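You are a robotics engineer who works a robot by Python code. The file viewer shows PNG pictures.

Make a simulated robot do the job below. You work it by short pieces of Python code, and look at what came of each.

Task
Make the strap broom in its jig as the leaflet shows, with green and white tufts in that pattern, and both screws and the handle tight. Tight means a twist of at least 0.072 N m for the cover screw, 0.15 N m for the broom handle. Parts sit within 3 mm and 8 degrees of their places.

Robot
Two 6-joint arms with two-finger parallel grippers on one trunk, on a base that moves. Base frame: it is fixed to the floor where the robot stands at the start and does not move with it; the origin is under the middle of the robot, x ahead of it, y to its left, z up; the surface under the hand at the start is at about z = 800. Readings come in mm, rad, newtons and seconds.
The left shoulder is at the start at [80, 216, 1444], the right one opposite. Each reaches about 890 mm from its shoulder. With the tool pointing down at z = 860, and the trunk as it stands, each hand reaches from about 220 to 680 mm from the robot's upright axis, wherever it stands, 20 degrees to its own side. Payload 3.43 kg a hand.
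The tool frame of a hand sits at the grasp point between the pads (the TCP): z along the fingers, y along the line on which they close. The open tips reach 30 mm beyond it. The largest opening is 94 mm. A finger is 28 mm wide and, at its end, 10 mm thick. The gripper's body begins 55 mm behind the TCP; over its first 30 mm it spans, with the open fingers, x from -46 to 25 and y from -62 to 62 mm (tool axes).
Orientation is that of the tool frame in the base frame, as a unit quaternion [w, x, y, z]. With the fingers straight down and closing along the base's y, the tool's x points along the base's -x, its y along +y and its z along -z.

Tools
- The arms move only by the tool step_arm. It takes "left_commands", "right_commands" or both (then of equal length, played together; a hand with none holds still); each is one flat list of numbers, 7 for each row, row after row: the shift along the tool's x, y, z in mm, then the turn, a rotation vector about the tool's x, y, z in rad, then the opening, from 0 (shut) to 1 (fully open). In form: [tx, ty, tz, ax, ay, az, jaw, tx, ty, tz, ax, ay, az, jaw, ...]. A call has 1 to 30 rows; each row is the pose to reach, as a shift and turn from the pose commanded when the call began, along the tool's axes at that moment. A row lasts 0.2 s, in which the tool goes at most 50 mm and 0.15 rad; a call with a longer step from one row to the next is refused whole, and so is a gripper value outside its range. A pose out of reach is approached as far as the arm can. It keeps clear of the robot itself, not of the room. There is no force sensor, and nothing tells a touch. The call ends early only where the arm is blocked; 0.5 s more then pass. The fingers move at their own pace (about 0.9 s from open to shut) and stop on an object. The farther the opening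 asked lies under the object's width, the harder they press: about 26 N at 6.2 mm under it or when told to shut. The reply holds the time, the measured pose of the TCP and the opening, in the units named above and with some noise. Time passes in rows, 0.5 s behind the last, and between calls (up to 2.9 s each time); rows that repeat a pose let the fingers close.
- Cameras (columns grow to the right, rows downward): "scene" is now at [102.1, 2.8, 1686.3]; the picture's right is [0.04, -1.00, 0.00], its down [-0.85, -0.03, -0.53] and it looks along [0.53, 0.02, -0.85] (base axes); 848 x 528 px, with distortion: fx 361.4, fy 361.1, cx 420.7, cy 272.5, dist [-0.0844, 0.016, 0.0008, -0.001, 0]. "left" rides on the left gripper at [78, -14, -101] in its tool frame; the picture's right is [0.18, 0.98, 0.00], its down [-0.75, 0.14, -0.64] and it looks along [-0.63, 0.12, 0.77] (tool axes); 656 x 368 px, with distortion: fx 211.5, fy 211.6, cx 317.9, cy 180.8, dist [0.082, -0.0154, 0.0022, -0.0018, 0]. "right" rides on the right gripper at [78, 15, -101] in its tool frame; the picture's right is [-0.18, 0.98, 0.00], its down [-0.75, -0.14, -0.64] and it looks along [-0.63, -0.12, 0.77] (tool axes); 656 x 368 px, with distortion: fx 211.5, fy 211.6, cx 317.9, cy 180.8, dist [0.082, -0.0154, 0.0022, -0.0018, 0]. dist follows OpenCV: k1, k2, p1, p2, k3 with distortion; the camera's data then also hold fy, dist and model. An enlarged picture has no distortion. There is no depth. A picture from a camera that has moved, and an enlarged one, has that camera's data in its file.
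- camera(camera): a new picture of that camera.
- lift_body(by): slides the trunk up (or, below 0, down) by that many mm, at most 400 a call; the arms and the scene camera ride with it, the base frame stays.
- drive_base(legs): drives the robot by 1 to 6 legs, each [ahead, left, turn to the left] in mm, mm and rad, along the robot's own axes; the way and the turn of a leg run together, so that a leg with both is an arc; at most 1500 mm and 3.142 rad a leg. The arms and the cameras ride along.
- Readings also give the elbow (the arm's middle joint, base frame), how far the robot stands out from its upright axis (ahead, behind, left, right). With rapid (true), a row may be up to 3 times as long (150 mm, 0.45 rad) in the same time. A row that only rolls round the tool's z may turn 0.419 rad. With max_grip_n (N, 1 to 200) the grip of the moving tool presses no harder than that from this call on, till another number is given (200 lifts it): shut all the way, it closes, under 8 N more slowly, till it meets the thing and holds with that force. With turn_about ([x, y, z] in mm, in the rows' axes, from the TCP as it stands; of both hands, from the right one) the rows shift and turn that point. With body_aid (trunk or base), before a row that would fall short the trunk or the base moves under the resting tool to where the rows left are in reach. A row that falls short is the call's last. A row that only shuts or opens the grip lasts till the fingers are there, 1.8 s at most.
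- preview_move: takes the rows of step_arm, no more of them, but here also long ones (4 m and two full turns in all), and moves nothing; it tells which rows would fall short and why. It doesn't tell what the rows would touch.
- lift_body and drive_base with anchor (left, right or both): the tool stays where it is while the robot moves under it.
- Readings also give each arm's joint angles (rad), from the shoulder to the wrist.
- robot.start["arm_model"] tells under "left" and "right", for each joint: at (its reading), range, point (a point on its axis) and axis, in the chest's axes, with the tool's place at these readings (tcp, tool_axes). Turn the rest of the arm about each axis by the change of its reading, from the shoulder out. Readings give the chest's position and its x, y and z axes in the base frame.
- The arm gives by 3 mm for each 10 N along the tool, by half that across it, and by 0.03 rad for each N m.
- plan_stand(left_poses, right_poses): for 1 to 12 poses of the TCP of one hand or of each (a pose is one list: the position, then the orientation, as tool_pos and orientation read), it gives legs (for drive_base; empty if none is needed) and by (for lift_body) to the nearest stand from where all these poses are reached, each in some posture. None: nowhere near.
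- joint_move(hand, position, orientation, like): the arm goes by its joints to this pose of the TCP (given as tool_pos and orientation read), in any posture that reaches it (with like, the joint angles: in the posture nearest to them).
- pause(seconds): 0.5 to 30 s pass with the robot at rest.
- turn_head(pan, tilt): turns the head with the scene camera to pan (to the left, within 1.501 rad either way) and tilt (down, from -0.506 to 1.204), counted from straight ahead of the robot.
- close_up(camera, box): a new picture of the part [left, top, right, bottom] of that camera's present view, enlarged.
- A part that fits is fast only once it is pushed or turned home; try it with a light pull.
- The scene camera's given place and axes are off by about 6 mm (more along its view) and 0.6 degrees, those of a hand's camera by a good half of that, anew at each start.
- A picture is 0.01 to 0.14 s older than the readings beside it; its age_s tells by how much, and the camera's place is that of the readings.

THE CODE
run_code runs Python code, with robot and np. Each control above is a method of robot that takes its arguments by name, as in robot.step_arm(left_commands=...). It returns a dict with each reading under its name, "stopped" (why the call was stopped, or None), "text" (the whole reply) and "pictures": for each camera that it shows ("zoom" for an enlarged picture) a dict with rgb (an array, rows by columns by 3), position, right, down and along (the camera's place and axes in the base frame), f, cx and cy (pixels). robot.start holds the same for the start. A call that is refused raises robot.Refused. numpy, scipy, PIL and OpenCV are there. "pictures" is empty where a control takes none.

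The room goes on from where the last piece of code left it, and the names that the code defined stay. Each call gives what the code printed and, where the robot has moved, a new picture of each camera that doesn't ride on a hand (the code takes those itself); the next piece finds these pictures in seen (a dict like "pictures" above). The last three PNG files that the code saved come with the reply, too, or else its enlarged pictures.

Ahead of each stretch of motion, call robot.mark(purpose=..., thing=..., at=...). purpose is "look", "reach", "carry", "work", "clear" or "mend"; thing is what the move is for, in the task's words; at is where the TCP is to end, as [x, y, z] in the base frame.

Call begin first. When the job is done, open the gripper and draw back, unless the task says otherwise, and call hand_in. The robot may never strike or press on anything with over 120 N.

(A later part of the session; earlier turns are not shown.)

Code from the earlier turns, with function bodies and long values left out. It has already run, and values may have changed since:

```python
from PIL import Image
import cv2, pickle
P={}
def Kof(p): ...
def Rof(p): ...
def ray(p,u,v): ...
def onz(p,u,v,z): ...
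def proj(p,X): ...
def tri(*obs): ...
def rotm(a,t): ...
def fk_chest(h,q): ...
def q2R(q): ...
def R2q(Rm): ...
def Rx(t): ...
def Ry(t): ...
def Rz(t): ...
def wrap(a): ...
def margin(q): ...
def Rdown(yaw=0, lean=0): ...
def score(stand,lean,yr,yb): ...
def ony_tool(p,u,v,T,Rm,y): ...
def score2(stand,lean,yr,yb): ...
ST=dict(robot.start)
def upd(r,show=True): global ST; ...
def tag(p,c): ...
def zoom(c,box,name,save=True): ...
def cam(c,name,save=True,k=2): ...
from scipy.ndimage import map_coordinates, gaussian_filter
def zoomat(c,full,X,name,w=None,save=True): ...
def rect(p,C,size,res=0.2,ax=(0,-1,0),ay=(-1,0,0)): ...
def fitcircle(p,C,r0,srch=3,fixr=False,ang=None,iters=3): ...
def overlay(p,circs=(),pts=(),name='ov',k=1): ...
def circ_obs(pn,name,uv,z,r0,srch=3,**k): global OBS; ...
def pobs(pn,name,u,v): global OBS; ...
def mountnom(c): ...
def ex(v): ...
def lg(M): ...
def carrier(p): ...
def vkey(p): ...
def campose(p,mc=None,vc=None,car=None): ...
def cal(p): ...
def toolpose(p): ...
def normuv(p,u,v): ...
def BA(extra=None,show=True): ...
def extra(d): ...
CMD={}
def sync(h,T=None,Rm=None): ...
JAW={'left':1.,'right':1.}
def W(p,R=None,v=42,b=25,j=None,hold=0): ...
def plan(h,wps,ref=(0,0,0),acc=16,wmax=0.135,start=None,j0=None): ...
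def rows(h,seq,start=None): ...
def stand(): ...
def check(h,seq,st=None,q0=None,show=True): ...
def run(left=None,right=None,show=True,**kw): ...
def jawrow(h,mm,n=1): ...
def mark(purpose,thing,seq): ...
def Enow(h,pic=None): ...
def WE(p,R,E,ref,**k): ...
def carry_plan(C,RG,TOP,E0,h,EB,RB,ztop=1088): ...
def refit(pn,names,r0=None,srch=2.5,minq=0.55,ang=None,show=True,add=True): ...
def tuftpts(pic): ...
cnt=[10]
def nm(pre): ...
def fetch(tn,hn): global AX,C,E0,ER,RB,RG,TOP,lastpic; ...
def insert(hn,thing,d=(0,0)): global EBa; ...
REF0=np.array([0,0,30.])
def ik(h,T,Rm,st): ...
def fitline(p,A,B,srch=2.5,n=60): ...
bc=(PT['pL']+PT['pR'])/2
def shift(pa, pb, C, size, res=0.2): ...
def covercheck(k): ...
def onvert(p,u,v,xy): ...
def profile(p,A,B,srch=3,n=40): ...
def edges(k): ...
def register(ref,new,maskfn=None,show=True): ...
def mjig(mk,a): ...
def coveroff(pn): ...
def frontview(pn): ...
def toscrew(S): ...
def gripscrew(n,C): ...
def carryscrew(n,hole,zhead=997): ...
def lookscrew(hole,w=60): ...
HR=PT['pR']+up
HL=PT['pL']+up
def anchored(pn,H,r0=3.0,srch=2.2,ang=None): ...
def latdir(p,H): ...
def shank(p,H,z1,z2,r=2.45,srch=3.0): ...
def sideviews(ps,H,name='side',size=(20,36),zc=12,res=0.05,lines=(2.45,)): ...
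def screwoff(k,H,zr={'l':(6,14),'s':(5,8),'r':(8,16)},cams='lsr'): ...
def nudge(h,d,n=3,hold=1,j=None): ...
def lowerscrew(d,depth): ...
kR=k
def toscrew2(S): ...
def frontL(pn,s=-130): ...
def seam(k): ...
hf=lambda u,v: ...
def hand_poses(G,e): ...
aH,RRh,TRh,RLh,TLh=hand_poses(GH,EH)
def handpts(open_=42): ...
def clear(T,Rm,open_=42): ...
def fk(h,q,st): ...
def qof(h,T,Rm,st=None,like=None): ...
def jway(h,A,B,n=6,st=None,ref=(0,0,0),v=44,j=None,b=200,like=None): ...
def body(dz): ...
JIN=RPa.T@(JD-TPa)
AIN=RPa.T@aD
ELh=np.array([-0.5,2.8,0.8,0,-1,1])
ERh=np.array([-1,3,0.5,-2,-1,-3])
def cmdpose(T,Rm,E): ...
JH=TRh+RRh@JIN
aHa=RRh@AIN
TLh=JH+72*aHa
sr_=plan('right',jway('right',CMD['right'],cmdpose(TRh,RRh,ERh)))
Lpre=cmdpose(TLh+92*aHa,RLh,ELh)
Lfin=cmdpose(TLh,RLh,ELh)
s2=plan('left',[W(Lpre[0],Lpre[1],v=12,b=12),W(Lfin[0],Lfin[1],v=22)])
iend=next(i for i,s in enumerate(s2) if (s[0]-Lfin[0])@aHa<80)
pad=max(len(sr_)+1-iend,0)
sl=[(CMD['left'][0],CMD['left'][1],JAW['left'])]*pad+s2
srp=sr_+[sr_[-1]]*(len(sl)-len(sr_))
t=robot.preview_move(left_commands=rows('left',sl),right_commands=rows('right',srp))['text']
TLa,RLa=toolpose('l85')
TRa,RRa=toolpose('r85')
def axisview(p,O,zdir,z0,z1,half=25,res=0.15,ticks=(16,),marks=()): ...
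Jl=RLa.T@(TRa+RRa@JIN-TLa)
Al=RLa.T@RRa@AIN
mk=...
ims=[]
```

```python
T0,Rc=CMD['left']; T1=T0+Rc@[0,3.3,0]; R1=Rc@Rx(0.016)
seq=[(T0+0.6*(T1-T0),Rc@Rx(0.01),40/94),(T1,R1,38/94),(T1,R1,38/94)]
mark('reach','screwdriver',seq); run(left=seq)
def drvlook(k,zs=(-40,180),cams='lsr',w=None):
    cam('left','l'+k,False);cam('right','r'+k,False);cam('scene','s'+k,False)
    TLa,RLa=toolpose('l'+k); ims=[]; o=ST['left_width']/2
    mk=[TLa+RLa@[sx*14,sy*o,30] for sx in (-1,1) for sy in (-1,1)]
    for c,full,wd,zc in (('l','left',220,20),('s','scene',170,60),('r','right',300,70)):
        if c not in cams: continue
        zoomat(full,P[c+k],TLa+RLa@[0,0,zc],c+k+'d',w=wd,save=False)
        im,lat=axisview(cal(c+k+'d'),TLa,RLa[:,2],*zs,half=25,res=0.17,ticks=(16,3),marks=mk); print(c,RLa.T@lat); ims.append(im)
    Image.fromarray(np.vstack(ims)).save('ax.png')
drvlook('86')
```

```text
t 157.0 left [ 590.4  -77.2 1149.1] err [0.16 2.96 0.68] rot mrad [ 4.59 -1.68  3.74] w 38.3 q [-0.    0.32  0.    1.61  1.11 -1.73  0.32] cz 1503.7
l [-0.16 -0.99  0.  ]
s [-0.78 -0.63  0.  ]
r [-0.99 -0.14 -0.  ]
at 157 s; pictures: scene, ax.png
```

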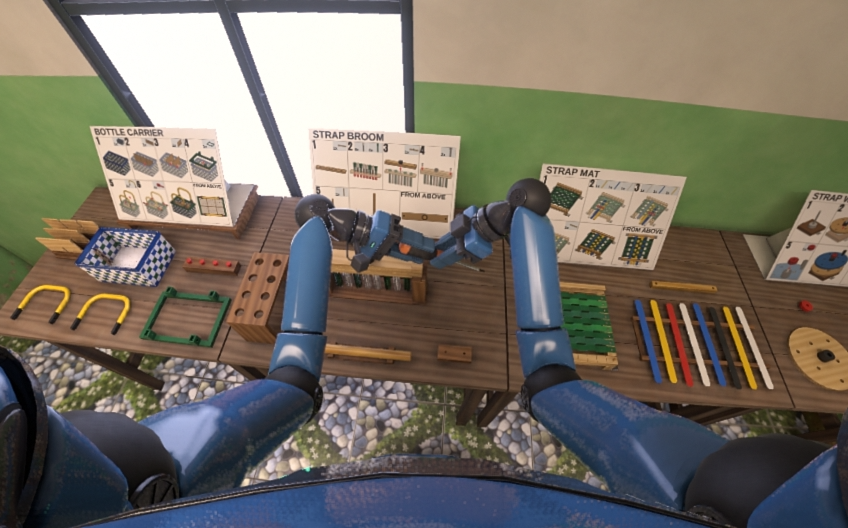

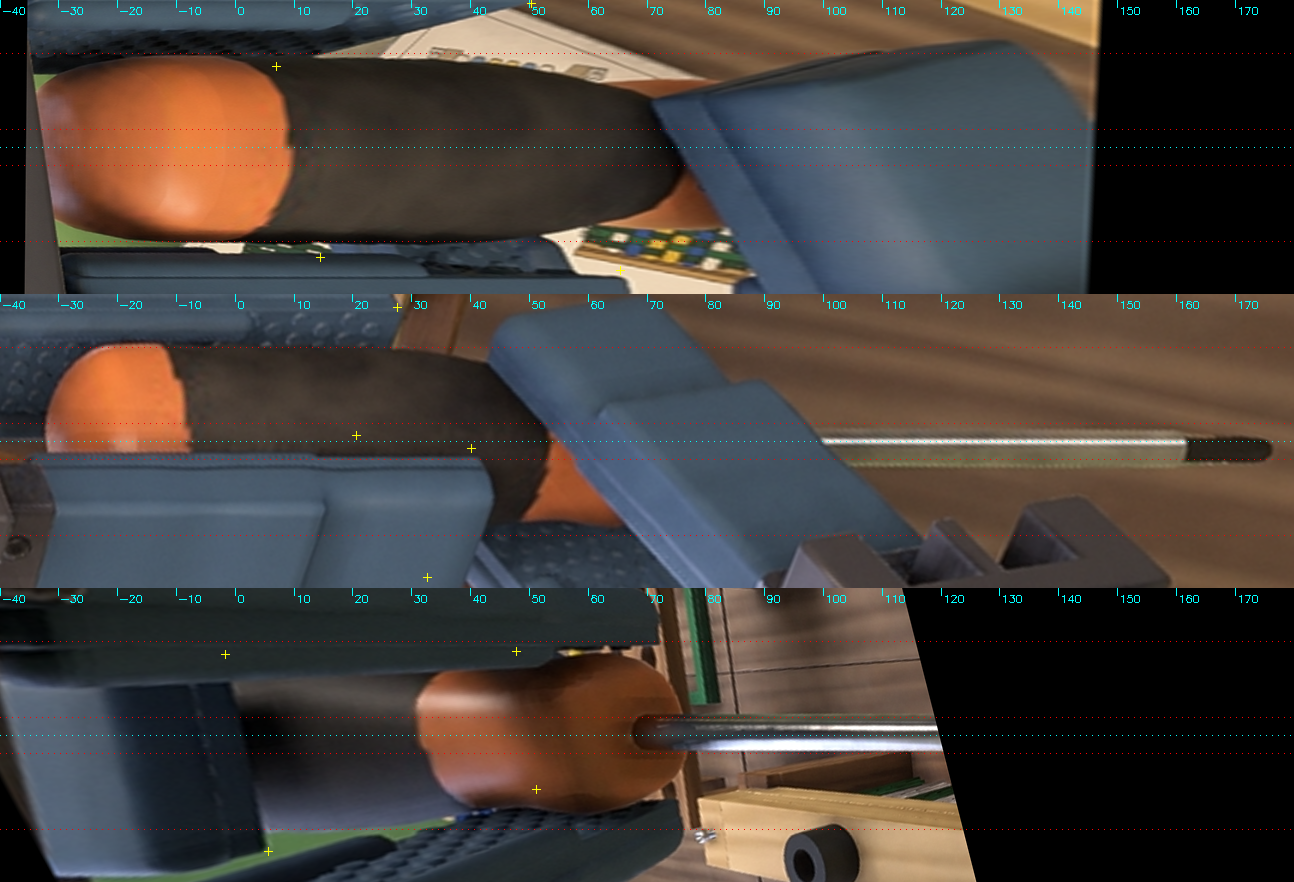

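```python
T0,Rc=CMD['left']
seq=[(T0,Rc@Rx(0.008),34/94),(T0,Rc@Rx(0.008),0.)]; mark('reach','screwdriver',seq); run(left=seq)
assert 28<ST['left_width']<34
HAND_L=[CMD['left'][0].copy(),CMD['left'][1].copy()]; HAND_R=[CMD['right'][0].copy(),CMD['right'][1].copy()]
seq=jawrow('right',46); mark('clear','screwdriver',seq); run(right=seq)
drvlook('87')
```

```text
t 157.7 left [ 590.1  -77.  1149.6] err [-0.14  3.16  1.18] rot mrad [0.93 3.16 7.83] w 30.4 q [ 0.    0.31  0.    1.61  1.12 -1.73  0.33] cz 1503.7
t 158.9 right [ 589.4 -140.3 1142. ] err [-1.6   2.69  0.06] rot mrad [-2.74 -0.66  0.14] w 46.3 q [-0.12  0.37  0.    1.7   0.74 -1.88 -1.16] cz 1503.7
l [-0.16 -0.99  0.  ]
s [-0.78 -0.63 -0.  ]
r [-0.99 -0.14 -0.  ]
at 159 s; pictures: scene, ax.png
```

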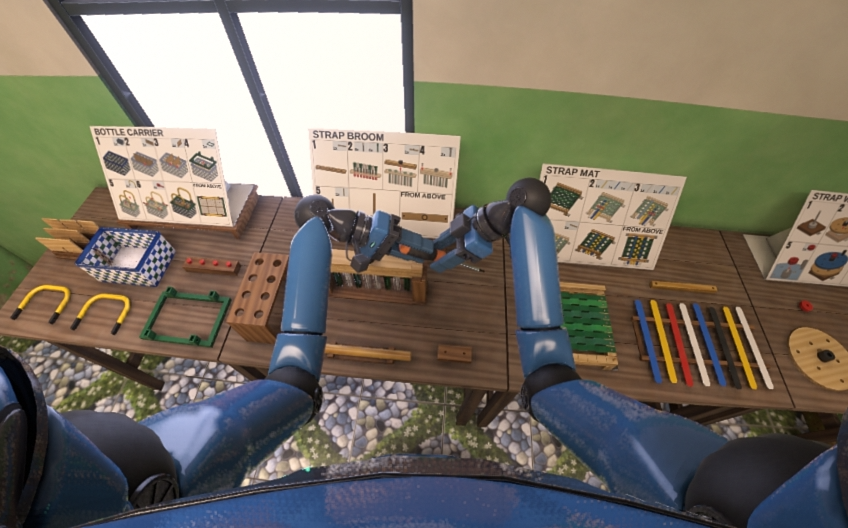

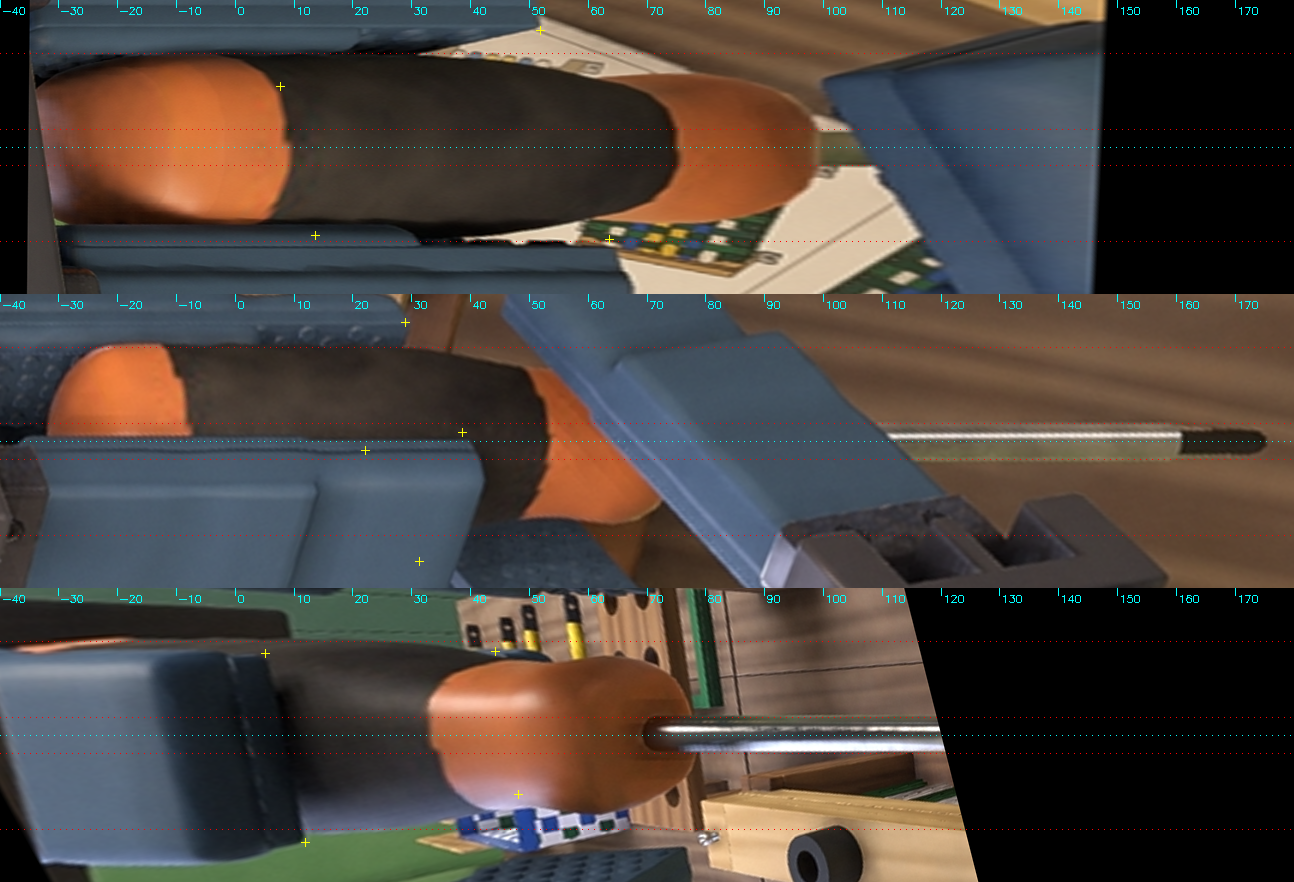

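```python
TIPL=np.array([0,0,174.]); 
TO=np.array([600,-240,1030.]); RO=Rdown(1.25,0.72)
pp=dict(P['r87']); t0,Rn=mountnom('right'); Rc_=RO@Rn; pp.update(position=TO+RO@t0,right=Rc_[:,0],down=Rc_[:,1],along=Rc_[:,2]); print(pp['position'],proj(pp,[HR+[0,0,5],HL+[0,0,5],bc+[0,0,44],HR+[0,0,60]])*2)
Q7=2.8
def drvpose(H,z,q7):
    a=np.arctan2(H[1]-stand()[1]-215.6,H[0]-stand()[0]-79.7); Rm=Rdown(q7+a,0); return np.array([H[0],H[1],z])-Rm@TIPL,Rm
ED=np.array([-1,3,1,-2,-1,1.])
HRa=HR+[0.5,-0.9,0]; HLa=HL+[-0.8,-0.9,0]
tgt=cmdpose(*drvpose(HRa,978,Q7),ED); print(qof('left',*tgt))
T0,Rc=CMD['right']; A=(T0-62*Rc[:,2],Rc)
sr_=plan('right',[W(A[0],v=22,b=15),W([585,-265,1130],Rc@ex(0.4*lg(Rc.T@RO)),v=14,b=40),W(TO,RO,v=14,j=94)])
pre=(tgt[0]+[8,0,14],Ry(-0.03)@tgt[1])
sl=[(CMD['left'][0],CMD['left'][1],0.)]*3+plan('left',jway('left',CMD['left'],pre,8,b=6)+[W(*tgt,v=8)])
check('left',sl);check('right',sr_)
def pad(a,n): return a+[a[-1]]*(n-len(a))
n_=max(len(sl),len(sr_)); sl,sr_=pad(sl,n_),pad(sr_,n_)
from scipy.spatial import cKDTree
def gaps(sl,sr_,obj=None,ol=31):
    out=[]
    for l_,r_ in zip(sl,sr_):
        XL=np.vstack([handpts(ol)]+([obj] if obj is not None else []))@l_[1].T+l_[0]; XR=handpts(r_[2]*94)@r_[1].T+r_[0]
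        out.append(round(float(cKDTree(XL).query(XR)[0].min())))
    return out
rod=np.array([[0,0,z] for z in range(30,176,4)],float)
print(gaps(sl,sr_,rod)); print([ (s[0]+s[1]@TIPL).round() for s in sl[3::2]]); print(clear(TO,RO,94))
print(robot.preview_move(left_commands=rows('left',sl[:30]),right_commands=rows('right',sr_[:30]))['text'])
```

```text
[ 546.75 -354.28 1054.5 ] [[622.02 308.97]
 [705.92 351.91]
 [677.45 350.45]
 [630.79 381.17]]
[-0.33  0.77  0.    1.2  -0.   -1.97  2.8 ]
left 27 rows; reach margin 80.3 joint margins [1.54 1.39 9.   0.97 1.75 0.04 0.2 ] max jump 0.12 end q [-0.33  0.77  0.    1.2  -0.   -1.97  2.8 ]
right 18 rows; reach margin 149.0 joint margins [ 1.72  1.36  9.    0.79  2.05 -0.01  1.73] max jump 0.05 end q [ 0.1   0.21  0.    1.57  0.7  -1.58 -1.27]
[15, 17, 29, 45, 55, 64, 71, 81, 91, 95, 97, 96, 95, 93, 91, 91, 92, 96, 104, 112, 120, 128, 135, 143, 149, 148, 147]
[array([ 592., -234., 1065.]), array([ 601., -228., 1041.]), array([ 611., -218., 1018.]), array([ 621., -206.,  999.]), array([ 631., -193.,  984.]), array([ 642., -177.,  974.]), array([ 652., -160.,  967.]), array([ 663., -143.,  965.]), array([ 674., -125.,  968.]), array([ 685., -107.,  975.]), array([694., -89., 986.]), array([689., -82., 982.])]
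{'jig': 129.8, 'board': 220.9, 'sheet': 227.6, 'table': 199.7}
every row is in reach
at 159 s; pictures: scene
```

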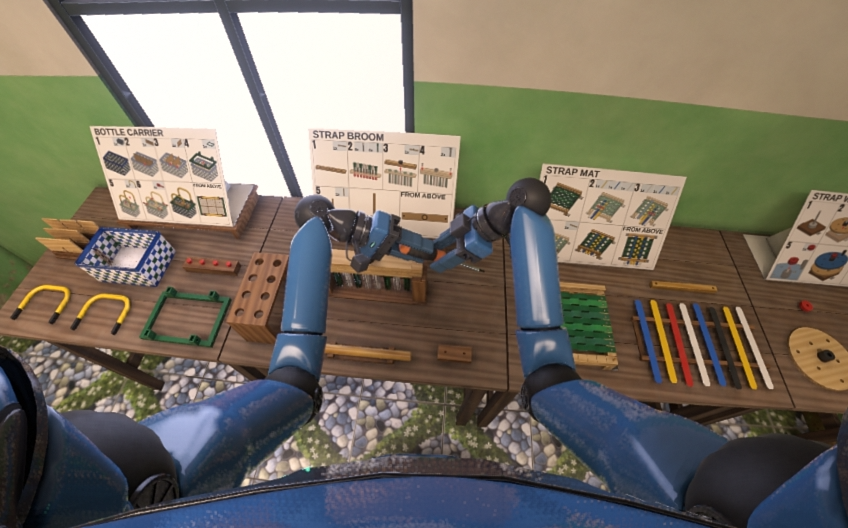

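```python
sr_=plan('right',[W(T0+[0,-62,18],v=24,b=20),W([585,-262,1125],Rc@ex(0.4*lg(Rc.T@RO)),v=14,b=40),W(TO,RO,v=14,j=94)])
ws=jway('left',CMD['left'],pre,8,b=6,ref=TIPL)
for w in ws[:-1]: w['p'][2]=max(w['p'][2],992)
sl=[(CMD['left'][0],CMD['left'][1],0.)]*3+plan('left',ws+[W(tgt[0]+tgt[1]@TIPL,tgt[1],v=8)],TIPL)
m1,_=check('left',sl);m2,_=check('right',sr_)
n_=max(len(sl),len(sr_)); sl,sr_=pad(sl,n_),pad(sr_,n_); g_=gaps(sl,sr_,rod); print(g_); print([ (s[0]+s[1]@TIPL).round() for s in sl[3::3]])
t=robot.preview_move(left_commands=rows('left',sl[:30]),right_commands=rows('right',sr_[:30]))['text']; print(t)
def bitlook(H,k=None,wl=40,wr=36,ws=30):
    if k is None: cnt[0]+=1; k=str(cnt[0])
    cam('left','l'+k,False);cam('right','r'+k,False);cam('scene','s'+k,False)
    for c,full,wd in (('l','left',wl),('r','right',wr),('s','scene',ws)):
        uvp=dict(cal(c+k)); zoomat(full,uvp,H+[0,0,12],c+k+'h',w=wd,save=False)
    return k
cnt[0]=100
if min(m1,m2)>2 and 'every row' in t and min(g_[2:])>20:
    mark('carry','screwdriver',sl); run(left=sl,right=sr_)
    k=bitlook(HRa)
    for c in 'lrs': Image.fromarray(P[c+k+'h']['rgb']).save(c+'_h.png')
    T,Rm=toolpose('l'+k); print(T+Rm@TIPL-HRa,Rm[:,2]*1000,Enow('left','l'+k))
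```

```text
left 27 rows; reach margin 80.3 joint margins [1.54 1.39 9.   0.97 1.75 0.03 0.2 ] max jump 0.13 end q [-0.33  0.77  0.    1.2  -0.   -1.97  2.8 ]
right 15 rows; reach margin 149.0 joint margins [1.72 1.36 9.   0.83 2.07 0.02 1.72] max jump 0.05 end q [ 0.1   0.21  0.    1.57  0.7  -1.58 -1.27]
[19, 25, 35, 42, 49, 58, 67, 72, 73, 71, 68, 65, 62, 61, 65, 73, 81, 90, 100, 109, 119, 128, 138, 146, 149, 148, 147]
[array([ 591., -234., 1065.]), array([ 605., -223., 1029.]), array([ 620., -205., 1001.]), array([ 636., -183.,  992.]), array([ 653., -158.,  992.]), array([ 669., -131.,  992.]), array([ 685., -104.,  992.]), array([694., -82., 987.])]
every row is in reach
t 164.8 left [ 684.5  -78.9 1152.8] err [-0.03  3.28  1.8 ] rot mrad [-2.   -1.    0.24] w 30.0 q [-0.32  0.76  0.    1.22  0.   -1.98  2.8 ] cz 1503.8
t 164.8 right [ 598.5 -235.9 1031.1] err [-1.5  4.1  1.1] rot mrad [ 1.7  -1.23  4.68] w 94.1 q [ 0.09  0.2   0.    1.57  0.7  -1.58 -1.26] cz 1503.8
[ 0.98  0.05 20.2 ] [    0.36    -0.1  -1000.  ] [-0.08  3.07  1.68 -2.1  -1.36 -0.52]
at 165 s; pictures: scene, l_h.png, r_h.png, s_h.png
```

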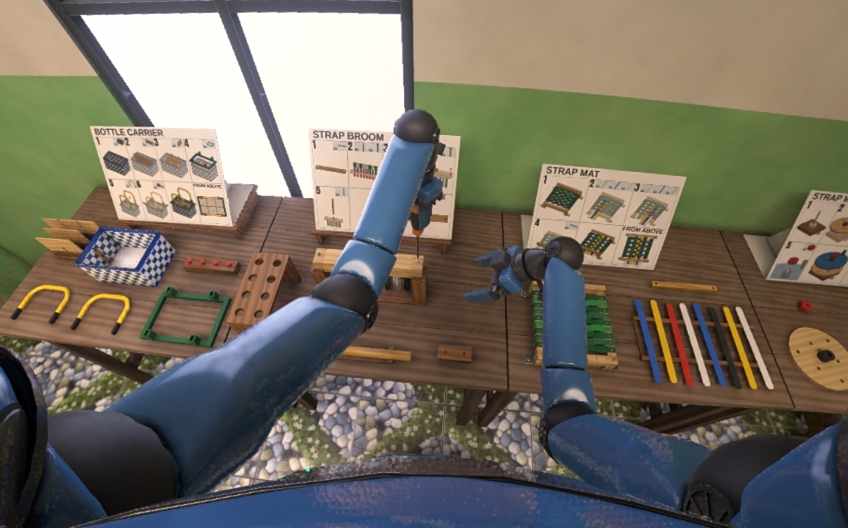

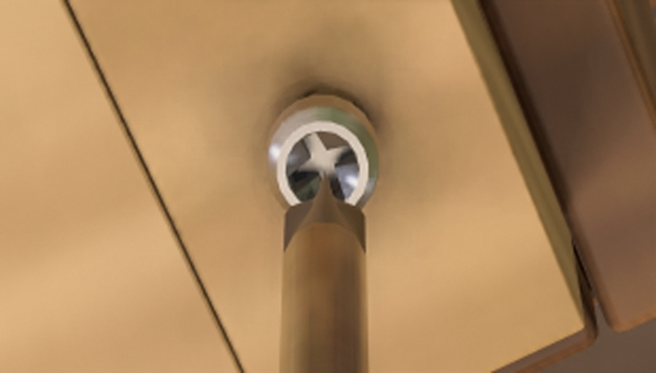

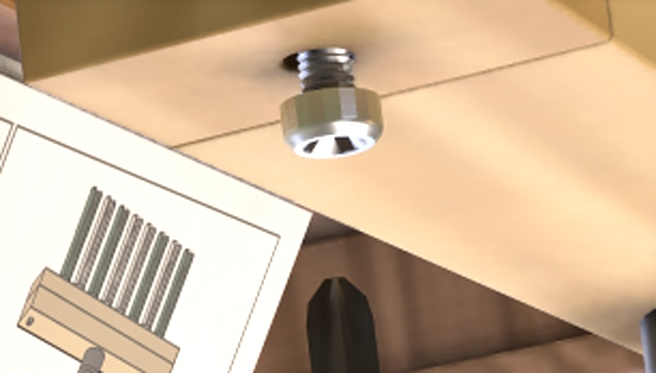

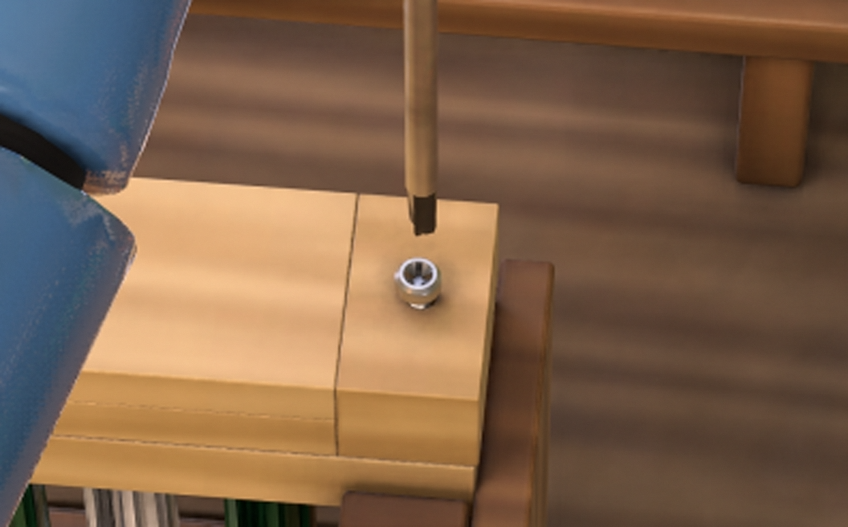

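```python
def symfit(p,H,z1,z2,r,srch=3.5,tol=0.2):
    ax=latdir(p,H); im=rect(p,H+[0,0,(z1+z2)/2],(2*(srch+r+1),z2-z1),0.05,ax=ax,ay=(0,0,-1)).astype(float)
    G=np.gradient(gaussian_filter(im,(3,2,0)),axis=1); g=np.sqrt(np.linalg.norm(G,axis=-1)).mean(0); n=len(g); xs=(np.arange(n)-n/2)*0.05
    best=max(((np.interp(c-rr,xs,g)*np.interp(c+rr,xs,g),c,rr) for c in np.arange(-srch,srch,0.025) for rr in np.arange(r-tol,r+tol+.01,0.05)))
    return ax,best[1],best[2]
def bitoff(k,H,top=8.3,zs=None,cams='lrs',show=True):
    A=[];b=[];ps=[]
    zs=zs or {'l':(45,55),'r':(22,30),'s':(40,55)}
    for c in cams:
        p=cal(c+k+'h')
        if c=='r': ax,h0,rr=symfit(p,H,top-4.6,top-1.8,4.5); p['position']=p['position']-ax*h0; d=ax*h0; ql=rr
        else:
            C,rr,ql=fitcircle(p,H+[0,0,top],3.0,2.2); C,rr,ql=fitcircle(p,C,3.0,0.5); d=C-H-[0,0,top]; p['position']=p['position']-d
        ax,o,r2=symfit(p,H,*zs[c],3.0); ps.append(p); A.append(ax[:2]); b.append(o)
        if show: print(c,'head at',d[:2],round(rr,2),round(ql,2),'lat',ax[:2],'shaft',round(o,2),round(r2,2))
    x=np.linalg.lstsq(np.array(A),np.array(b),rcond=None)[0]; print('bit offset',x,'res',np.array(A)@x-b)
    sideviews(ps,H,size=(18,44),zc=17,res=0.06,lines=(3,)); return x,ps
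x,ps=bitoff(k,HRa)
T,Rm=toolpose('l'+k)
tops=[rect(ps[0],HRa+[0,0,8.3],(12,12),0.025),rect(ps[2],HRa+[0,0,8.3],(12,12),0.025),rect(cal('l'+kR+'h'),HRa+[0,0,8.3],(12,12),0.025)]
Image.fromarray(np.hstack(tops)).save('tops.png'); print('tool yaw',np.degrees(np.arctan2(-Rm[1,0],-Rm[0,0])))
```

```text
l head at [0.3  0.87] 2.82 0.92 lat [0.49 0.87] shaft -0.3 3.05
r head at [-0.49  0.25] 4.45 4.45 lat [ 0.89 -0.45] shaft 1.35 2.95
s head at [ 0.04 -0.07] 2.82 0.96 lat [ 0.05 -1.  ] shaft 0.9 3.05
bit offset [ 1.04 -0.89] res [ 0.03 -0.02  0.04]
tool yaw 141.78155588294086
at 165 s; pictures: side.png, tops.png
```

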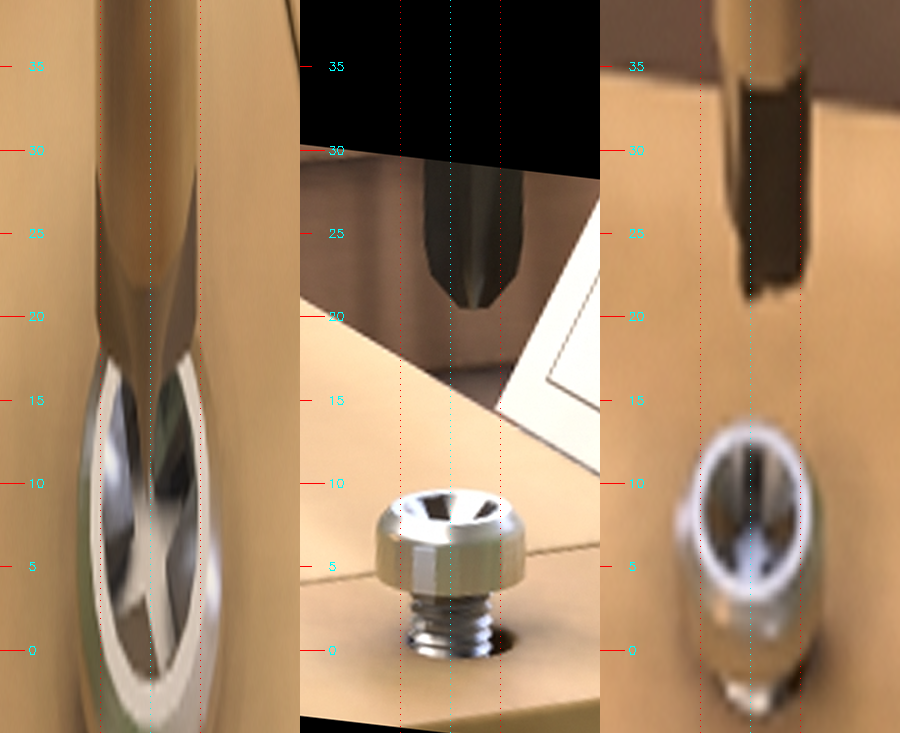

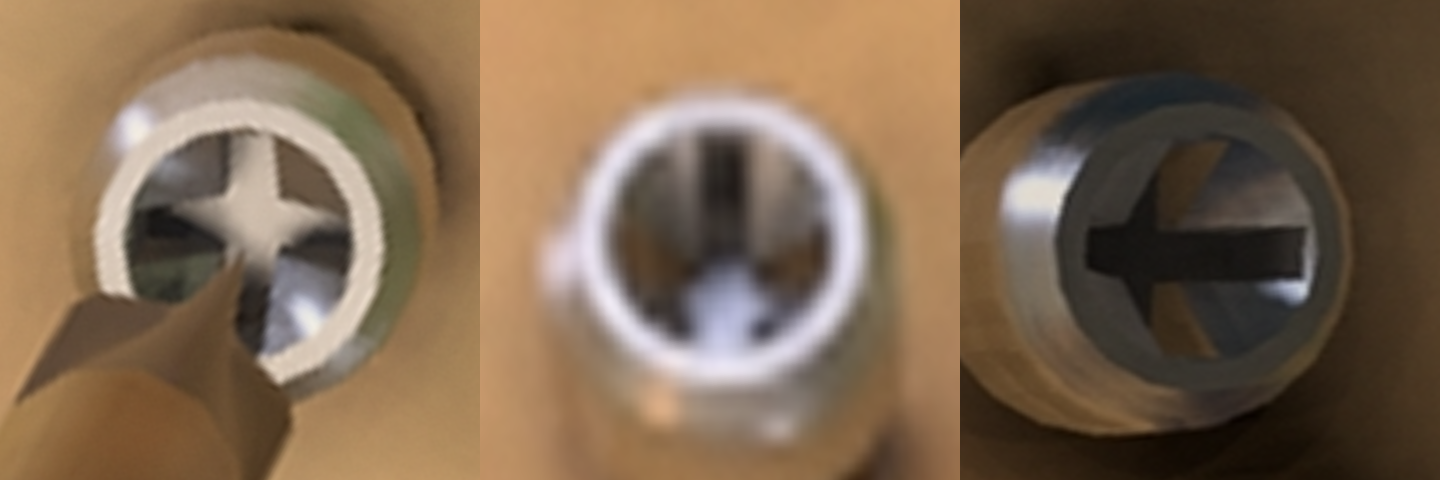

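```python
T0,Rc=CMD['left']
seq=plan('left',[W(T0+[-x[0],-x[1],-10.2],Rz(-1.04)@Rc,v=10)],wmax=0.148,acc=30); check('left',seq)
mark('work','cover screw',seq); run(left=seq)
k=bitlook(HRa); x,ps=bitoff(k,HRa,zs={'l':(40,52),'r':(15,25),'s':(30,45)})
```

```text
left 9 rows; reach margin 79.3 joint margins [1.54 1.4  9.   1.16 2.86 0.04 0.26] max jump 0.13 end q [-0.33  0.75  0.    1.19 -0.   -1.94  1.76]
t 166.9 left [ 683.4  -79.7 1142.3] err [-0.09  1.59  1.5 ] rot mrad [-0.37  2.53  1.27] w 30.0 q [-0.32  0.75  0.    1.2  -0.   -1.96  1.76] cz 1503.7
l head at [ 0.55 -0.65] 2.69 0.72 lat [1.   0.02] shaft -0.75 3.0
r head at [-0.49  0.25] 4.45 4.45 lat [ 0.89 -0.45] shaft 0.3 3.15
s head at [-0.07  0.06] 2.76 0.79 lat [ 0.05 -1.  ] shaft 0.75 3.0
bit offset [-0.46 -0.92] res [ 0.26 -0.3   0.14]
at 167 s; pictures: scene, side.png
```

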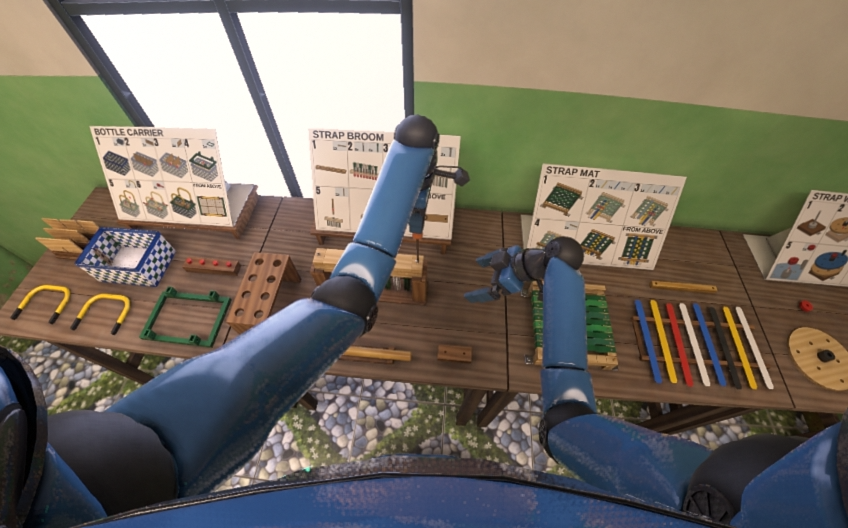

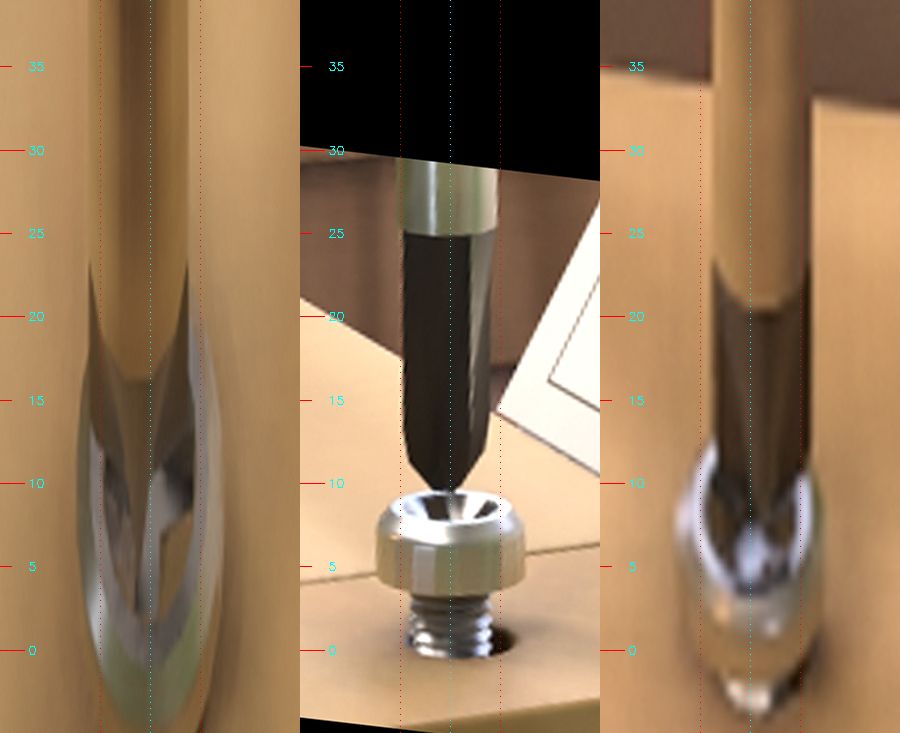

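```python
seq=nudge('left',[0.55,0.8,-6.0],4,0); mark('work','cover screw',seq); run(left=seq)
k=bitlook(HRa); x,ps=bitoff(k,HRa,zs={'l':(40,52),'r':(23,29),'s':(30,45)})
```

```text
t 168.2 left [ 682.6  -78.5 1137.9] err [-1.44  1.99  3.1 ] rot mrad [-2.07 -1.61  4.08] w 30.0 q [-0.32  0.74  0.    1.2   0.   -1.94  1.76] cz 1502.9
l head at [-0.18  0.61] 2.99 0.87 lat [1.   0.02] shaft -0.15 3.0
r head at [-0.49  0.25] 4.45 4.45 lat [ 0.89 -0.45] shaft 0.1 2.85
s head at [-0.8  -0.05] 2.72 0.74 lat [ 0.05 -1.  ] shaft -0.1 2.95
bit offset [-0.03  0.03] res [ 0.12 -0.14  0.07]
at 168 s; pictures: scene, side.png
```

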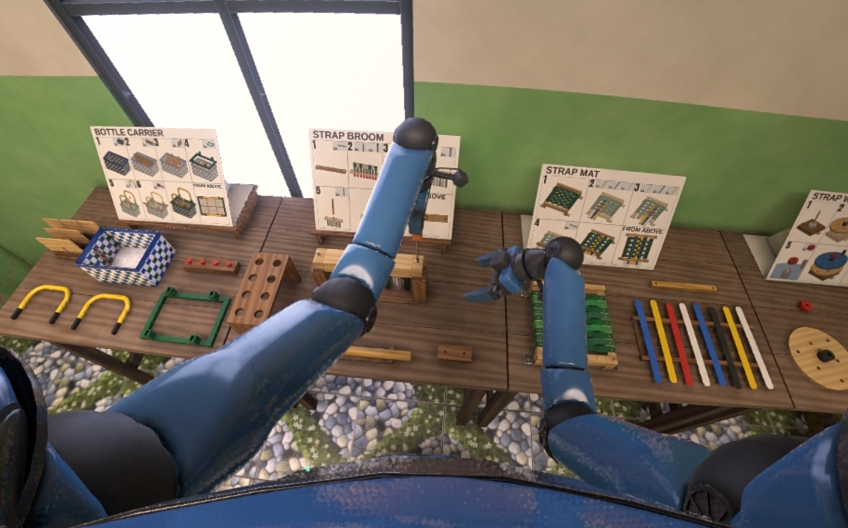

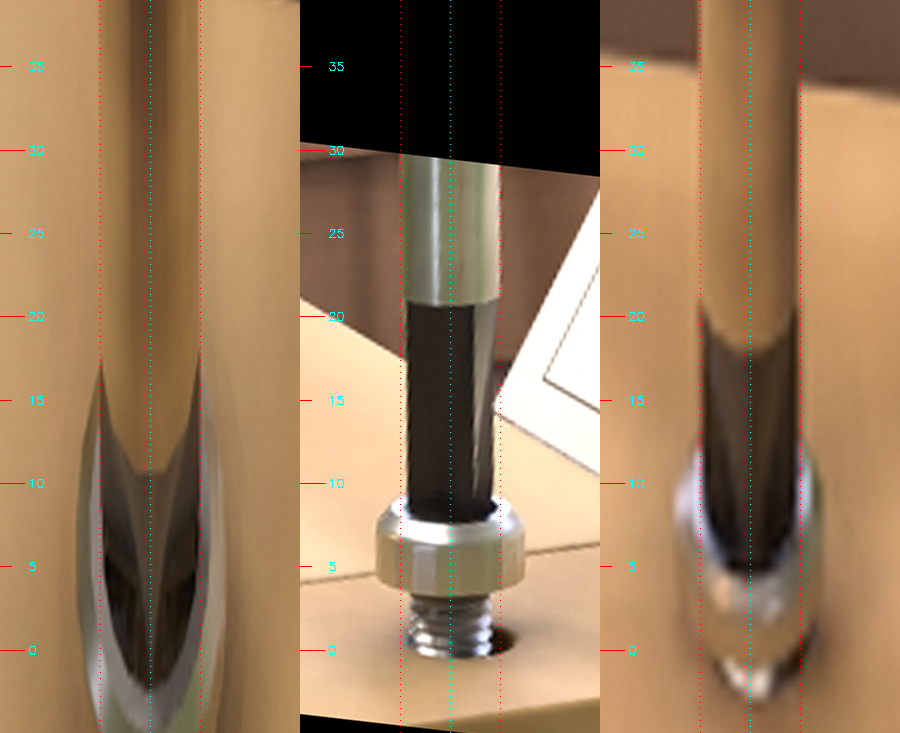

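```python
def roll(start,ang,dz=0.,step=0.40,j=0.,lead=0.1):
    # roll about the tool's z (positive = clockwise from above); dz (mm, along the tool) goes with the first small step
    T0,Rc=start; T1=T0+Rc[:,2]*dz; s=np.sign(ang); rest=abs(ang)-lead
    n=int(np.ceil(rest/step+0.7)); w=np.ones(n); w[0]=0.75; w[-1]=0.55; w*=rest/w.sum(); assert w.max()<0.415
    return [(T1,Rc@Rz(s*a),j) for a in np.r_[lead,lead+np.cumsum(w)]]
def headgap(k,H,name='side'):
    p=cal('r'+k+'h'); im=rect(p,H+[0,0,10],(16,30),0.04,ax=latdir(p,H),ay=(0,0,-1)).copy()
    for z in range(-4,25):
        y=int(round(im.shape[0]/2-(z-10)/0.04)); im[y,:10 if z%5 else 24]=(255,0,0)
        if z%5==0: cv2.putText(im,str(z),(28,y+4),0,0.4,(0,255,255),1)
    return im
def film(ks,H):
    Image.fromarray(np.hstack([headgap(k,H) for k in ks[-3:]])).save('film.png')
KS=[k]
seq=roll(CMD['left'],1.5*np.pi,dz=0.7); check('left',seq)
mark('work','cover screw',seq); run(left=seq)
k=bitlook(HRa); KS.append(k); film(KS,HRa); Image.fromarray(P['l'+k+'h']['rgb']).save('l_h.png')
```

```text
left 14 rows; reach margin 77.4 joint margins [1.55 1.42 9.   1.15 2.86 0.08 0.05] max jump 0.37 end q [-0.32  0.75  0.    1.18 -0.   -1.93 -2.96]
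t 171.4 left [ 683.3  -78.8 1137.7] err [-0.74  1.69  3.6 ] rot mrad [-7.86  1.62  1.65] w 30.0 q [-0.32  0.74  0.    1.2   0.01 -1.94 -2.96] cz 1502.9
at 171 s; pictures: scene, film.png, l_h.png
```

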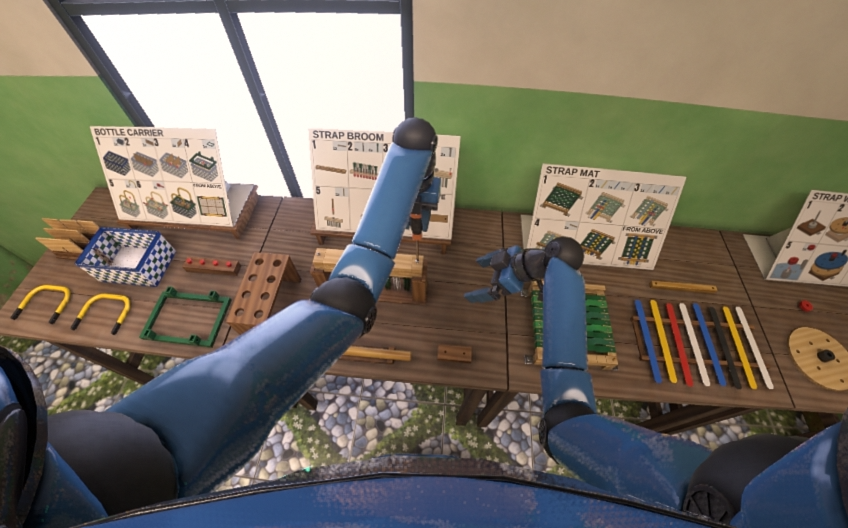

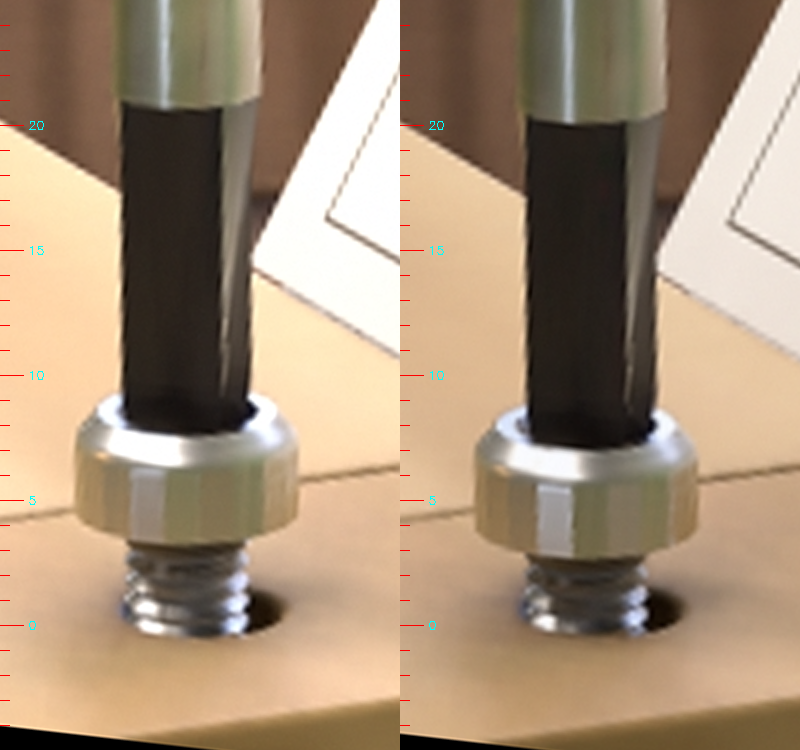

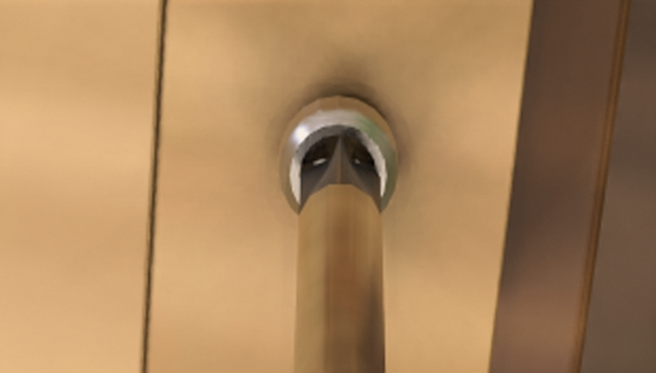

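```python
BACK=1.5*np.pi+0.08; LIFT=7.0
def rewind(start,ang=BACK,lift=LIFT,j=0.):
    T0,Rc=start; z=Rc[:,2]; a=[(T0-z*lift*0.55,Rc,j)]
    b=roll((T0-z*lift*0.55,Rc),-(ang-0.06),dz=-lift*0.45,j=j,lead=0.06)
    return a+b+[(b[-1][0]+z*1.0,Rc@Rz(-ang),j)]
seq=rewind(CMD['left']); check('left',seq)
mark('work','cover screw',seq); run(left=seq)
k=bitlook(HRa); x,ps=bitoff(k,HRa,top=7.7,zs={'l':(40,52),'r':(25,29),'s':(30,45)})
```

```text
left 16 rows; reach margin 78.9 joint margins [1.55 1.41 9.   1.16 2.86 0.06 0.05] max jump 0.38 end q [-0.32  0.75  0.    1.19 -0.   -1.94  1.84]
t 174.9 left [ 683.1  -78.7 1142.6] err [-0.93  1.8   2.5 ] rot mrad [-6.07  2.75 -3.67] w 30.0 q [-0.32  0.75  0.    1.21  0.   -1.95  1.83] cz 1503.5
l head at [-0.06 -0.33] 2.82 0.77 lat [0.99 0.1 ] shaft -0.15 3.0
r head at [-0.45  0.23] 4.45 4.45 lat [ 0.89 -0.45] shaft 0.3 3.0
s head at [0.08 0.01] 2.8 0.84 lat [ 0.05 -1.  ] shaft 0.35 3.0
bit offset [-0.   -0.41] res [ 0.1  -0.12  0.06]
at 175 s; pictures: scene, side.png
```

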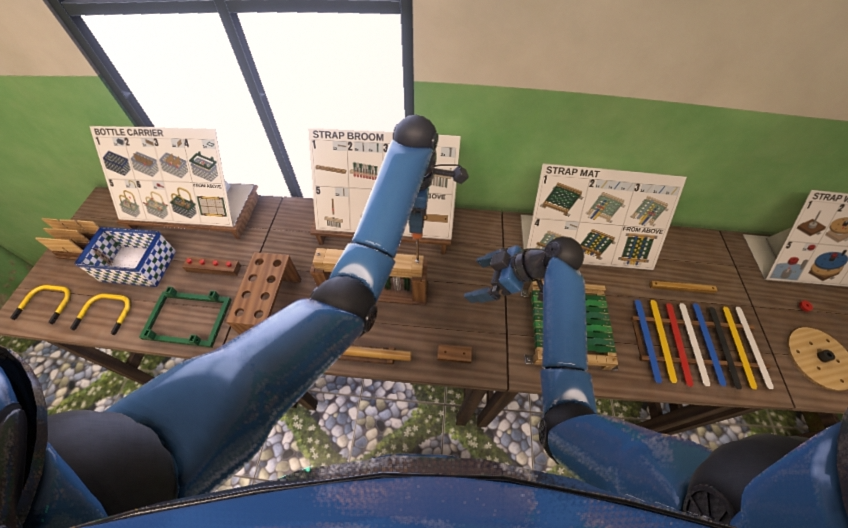

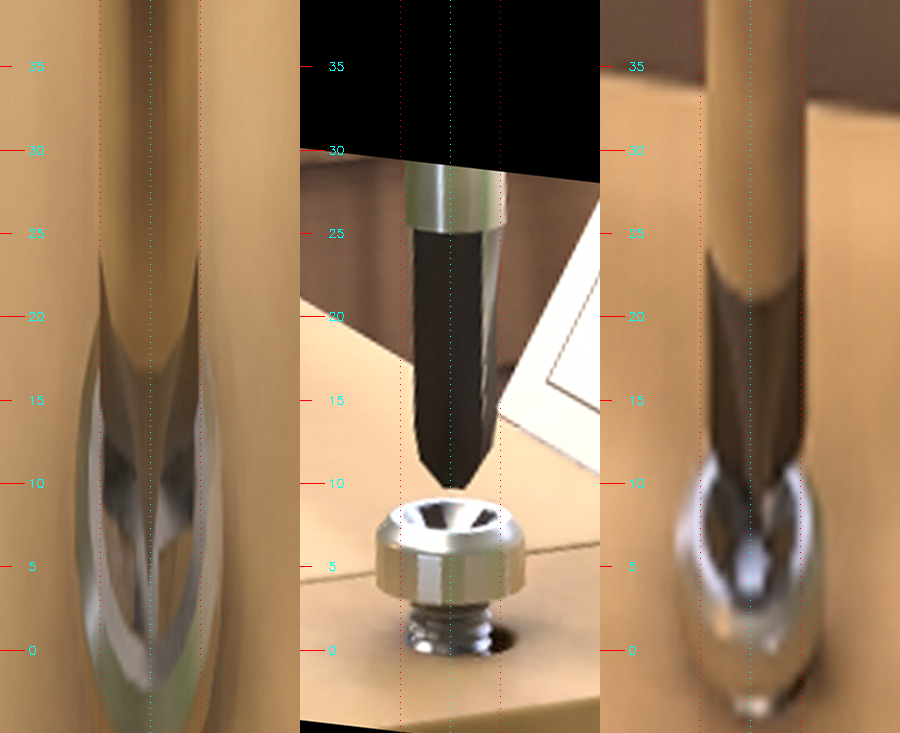

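```python
def sink(k0,k1,H,top0):
    out=[]
    for kk in (k0,k1):
        p=cal('r'+kk+'h'); out.append(rect(p,H+[0,0,5],(30,24),0.04,ax=latdir(p,H),ay=(0,0,-1)).astype(np.float32))
    a,b=out
    def match(y1,y2,x1,x2,up=30,dn=60,sx=25):
        t=a[y1:y2,x1:x2]; ya=max(y1-up,0); m=cv2.matchTemplate(b[ya:y2+dn,x1-sx:x2+sx],t,cv2.TM_CCOEFF_NORMED); j,i=np.unravel_index(m.argmax(),m.shape); return (j+ya-y1)*0.04,round(float(m.max()),2)
    yz=lambda z:int(300-(z-5)/0.04)
    hd=match(yz(top0+1.5),yz(top0-3.2),235,515); bg=match(yz(0.2),yz(-5),60,700,dn=30)
    return round(hd[0]-bg[0],2),hd,bg
def stroke(H,ang=BACK,press=0.,j=0.,**kw):
    T0,Rc=CMD['left']; z=Rc[:,2]
    seq=[(T0+z*3.3,Rc,j),(T0+z*(6.0+press),Rc,j)]; seq+=roll((seq[-1][0],Rc),ang,dz=0.6,j=j,lead=0.06)
    m,_=check('left',seq,show=False); assert m>1,m
    mark('work','cover screw',seq); run(left=seq,**kw)
    k=bitlook(H); KS.append(k); return k
def back(j=0.,ang=BACK):
    seq=rewind(CMD['left'],ang=ang,j=j); m,_=check('left',seq,show=False); assert m>1,m
    mark('work','cover screw',seq); run(left=seq,show=False)
print(sink(KS[0],KS[1],HRa,8.3))
top=7.7
for i in range(3):
    if i: back()
    k=stroke(HRa); s=sink(KS[-2],KS[-1],HRa,top); print('sank',s); top-=s[0]
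    if not 0.4<s[0]<0.85: break
film(KS,HRa); print(top)
```

```text
(np.float64(0.32), (np.float64(0.56), 0.96), (np.float64(0.24), 0.96))
t 178.4 left [ 683.1  -77.4 1137.1] err [-0.94  3.09  3.6 ] rot mrad [-6.   -0.5  -0.35] w 30.0 q [-0.32  0.74  0.    1.2   0.01 -1.94 -2.96] cz 1502.9
sank (np.float64(0.68), (np.float64(0.56), 0.98), (np.float64(-0.12), 0.98))
t 185.8 left [ 683.1  -77.9 1135.7] err [-0.94  2.59  2.8 ] rot mrad [-6.   -0.5  -4.34] w 30.0 q [-0.32  0.74  0.    1.2   0.01 -1.94 -2.96] cz 1503.7
sank (np.float64(0.56), (np.float64(0.56), 0.98), (np.float64(0.0), 1.0))
t 193.0 left [ 683.6  -78.1 1136.2] err [-0.44  2.39  3.9 ] rot mrad [-5.86  1.49 -2.34] w 30.0 q [-0.32  0.74  0.    1.2   0.   -1.94 -2.96] cz 1503.4
sank (np.float64(0.6), (np.float64(0.52), 0.98), (np.float64(-0.08), 0.99))
5.860000000000001
at 193 s; pictures: scene, film.png
```

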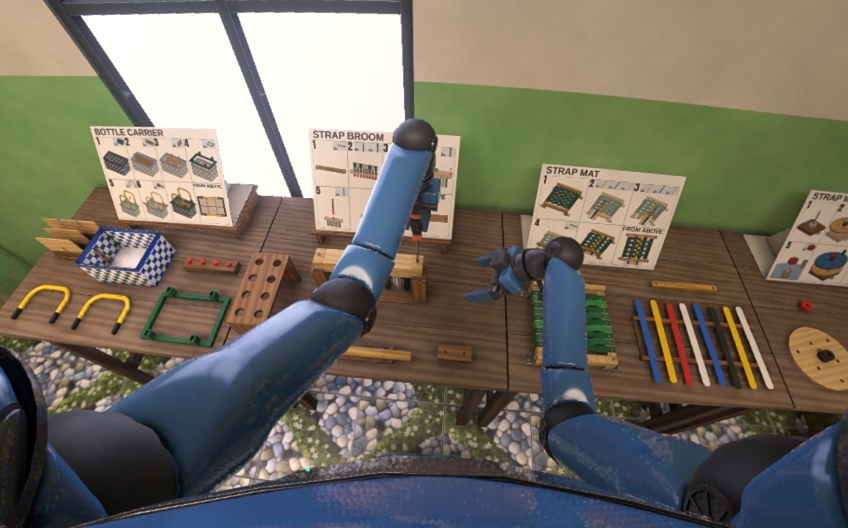

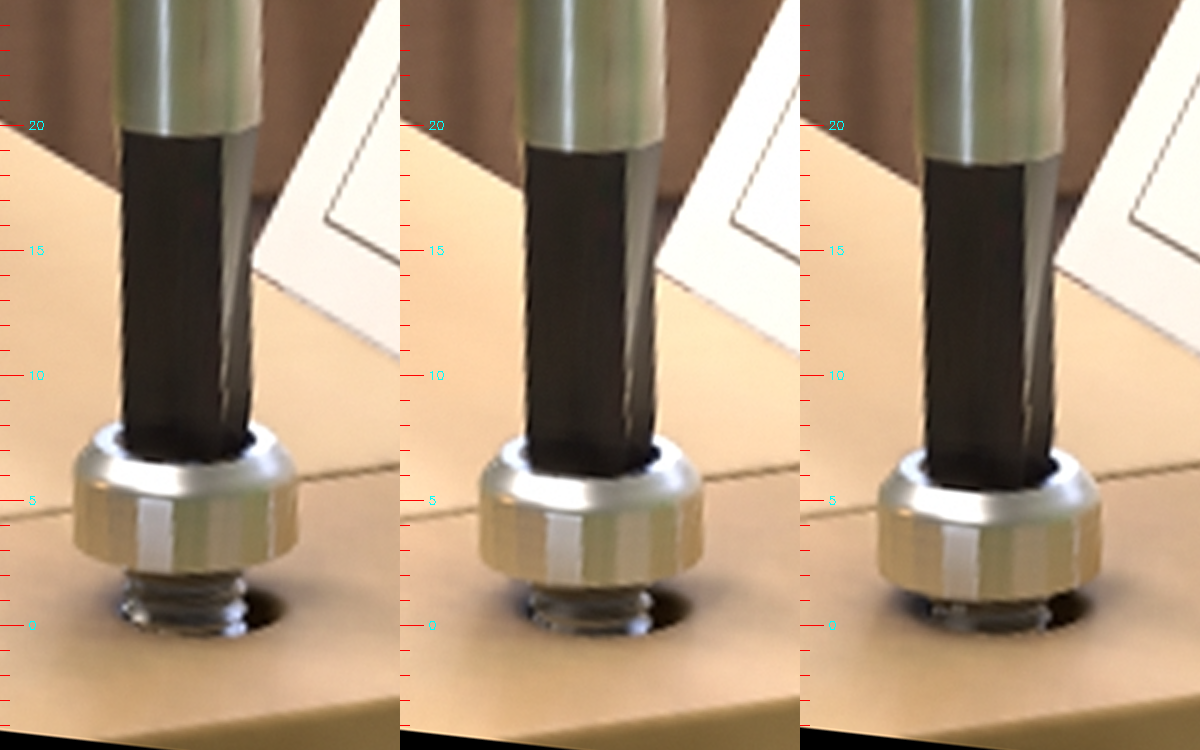

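```python
for i in range(2):
    back()
    k=stroke(HRa); s=sink(KS[-2],KS[-1],HRa,top); print('sank',s); top-=s[1][0]
    if not 0.4<s[1][0]<0.85: break
film(KS,HRa); print(top)
```

```text
t 200.3 left [ 683.   -77.7 1134.9] err [-1.05  2.79  3.2 ] rot mrad [-8.4  -6.35 -2.35] w 30.0 q [-0.32  0.74  0.    1.2   0.   -1.93 -2.96] cz 1503.3
sank (np.float64(0.56), (np.float64(0.68), 0.98), (np.float64(0.12), 1.0))
t 207.2 left [ 681.9  -76.8 1133.8] err [-2.15  3.69  2.7 ] rot mrad [-6.27 -4.49 -4.34] w 30.0 q [-0.32  0.74  0.    1.2   0.   -1.93 -2.96] cz 1503.3
sank (np.float64(0.56), (np.float64(0.52), 0.98), (np.float64(-0.04), 0.99))
4.660000000000002
at 207 s; pictures: scene, film.png
```

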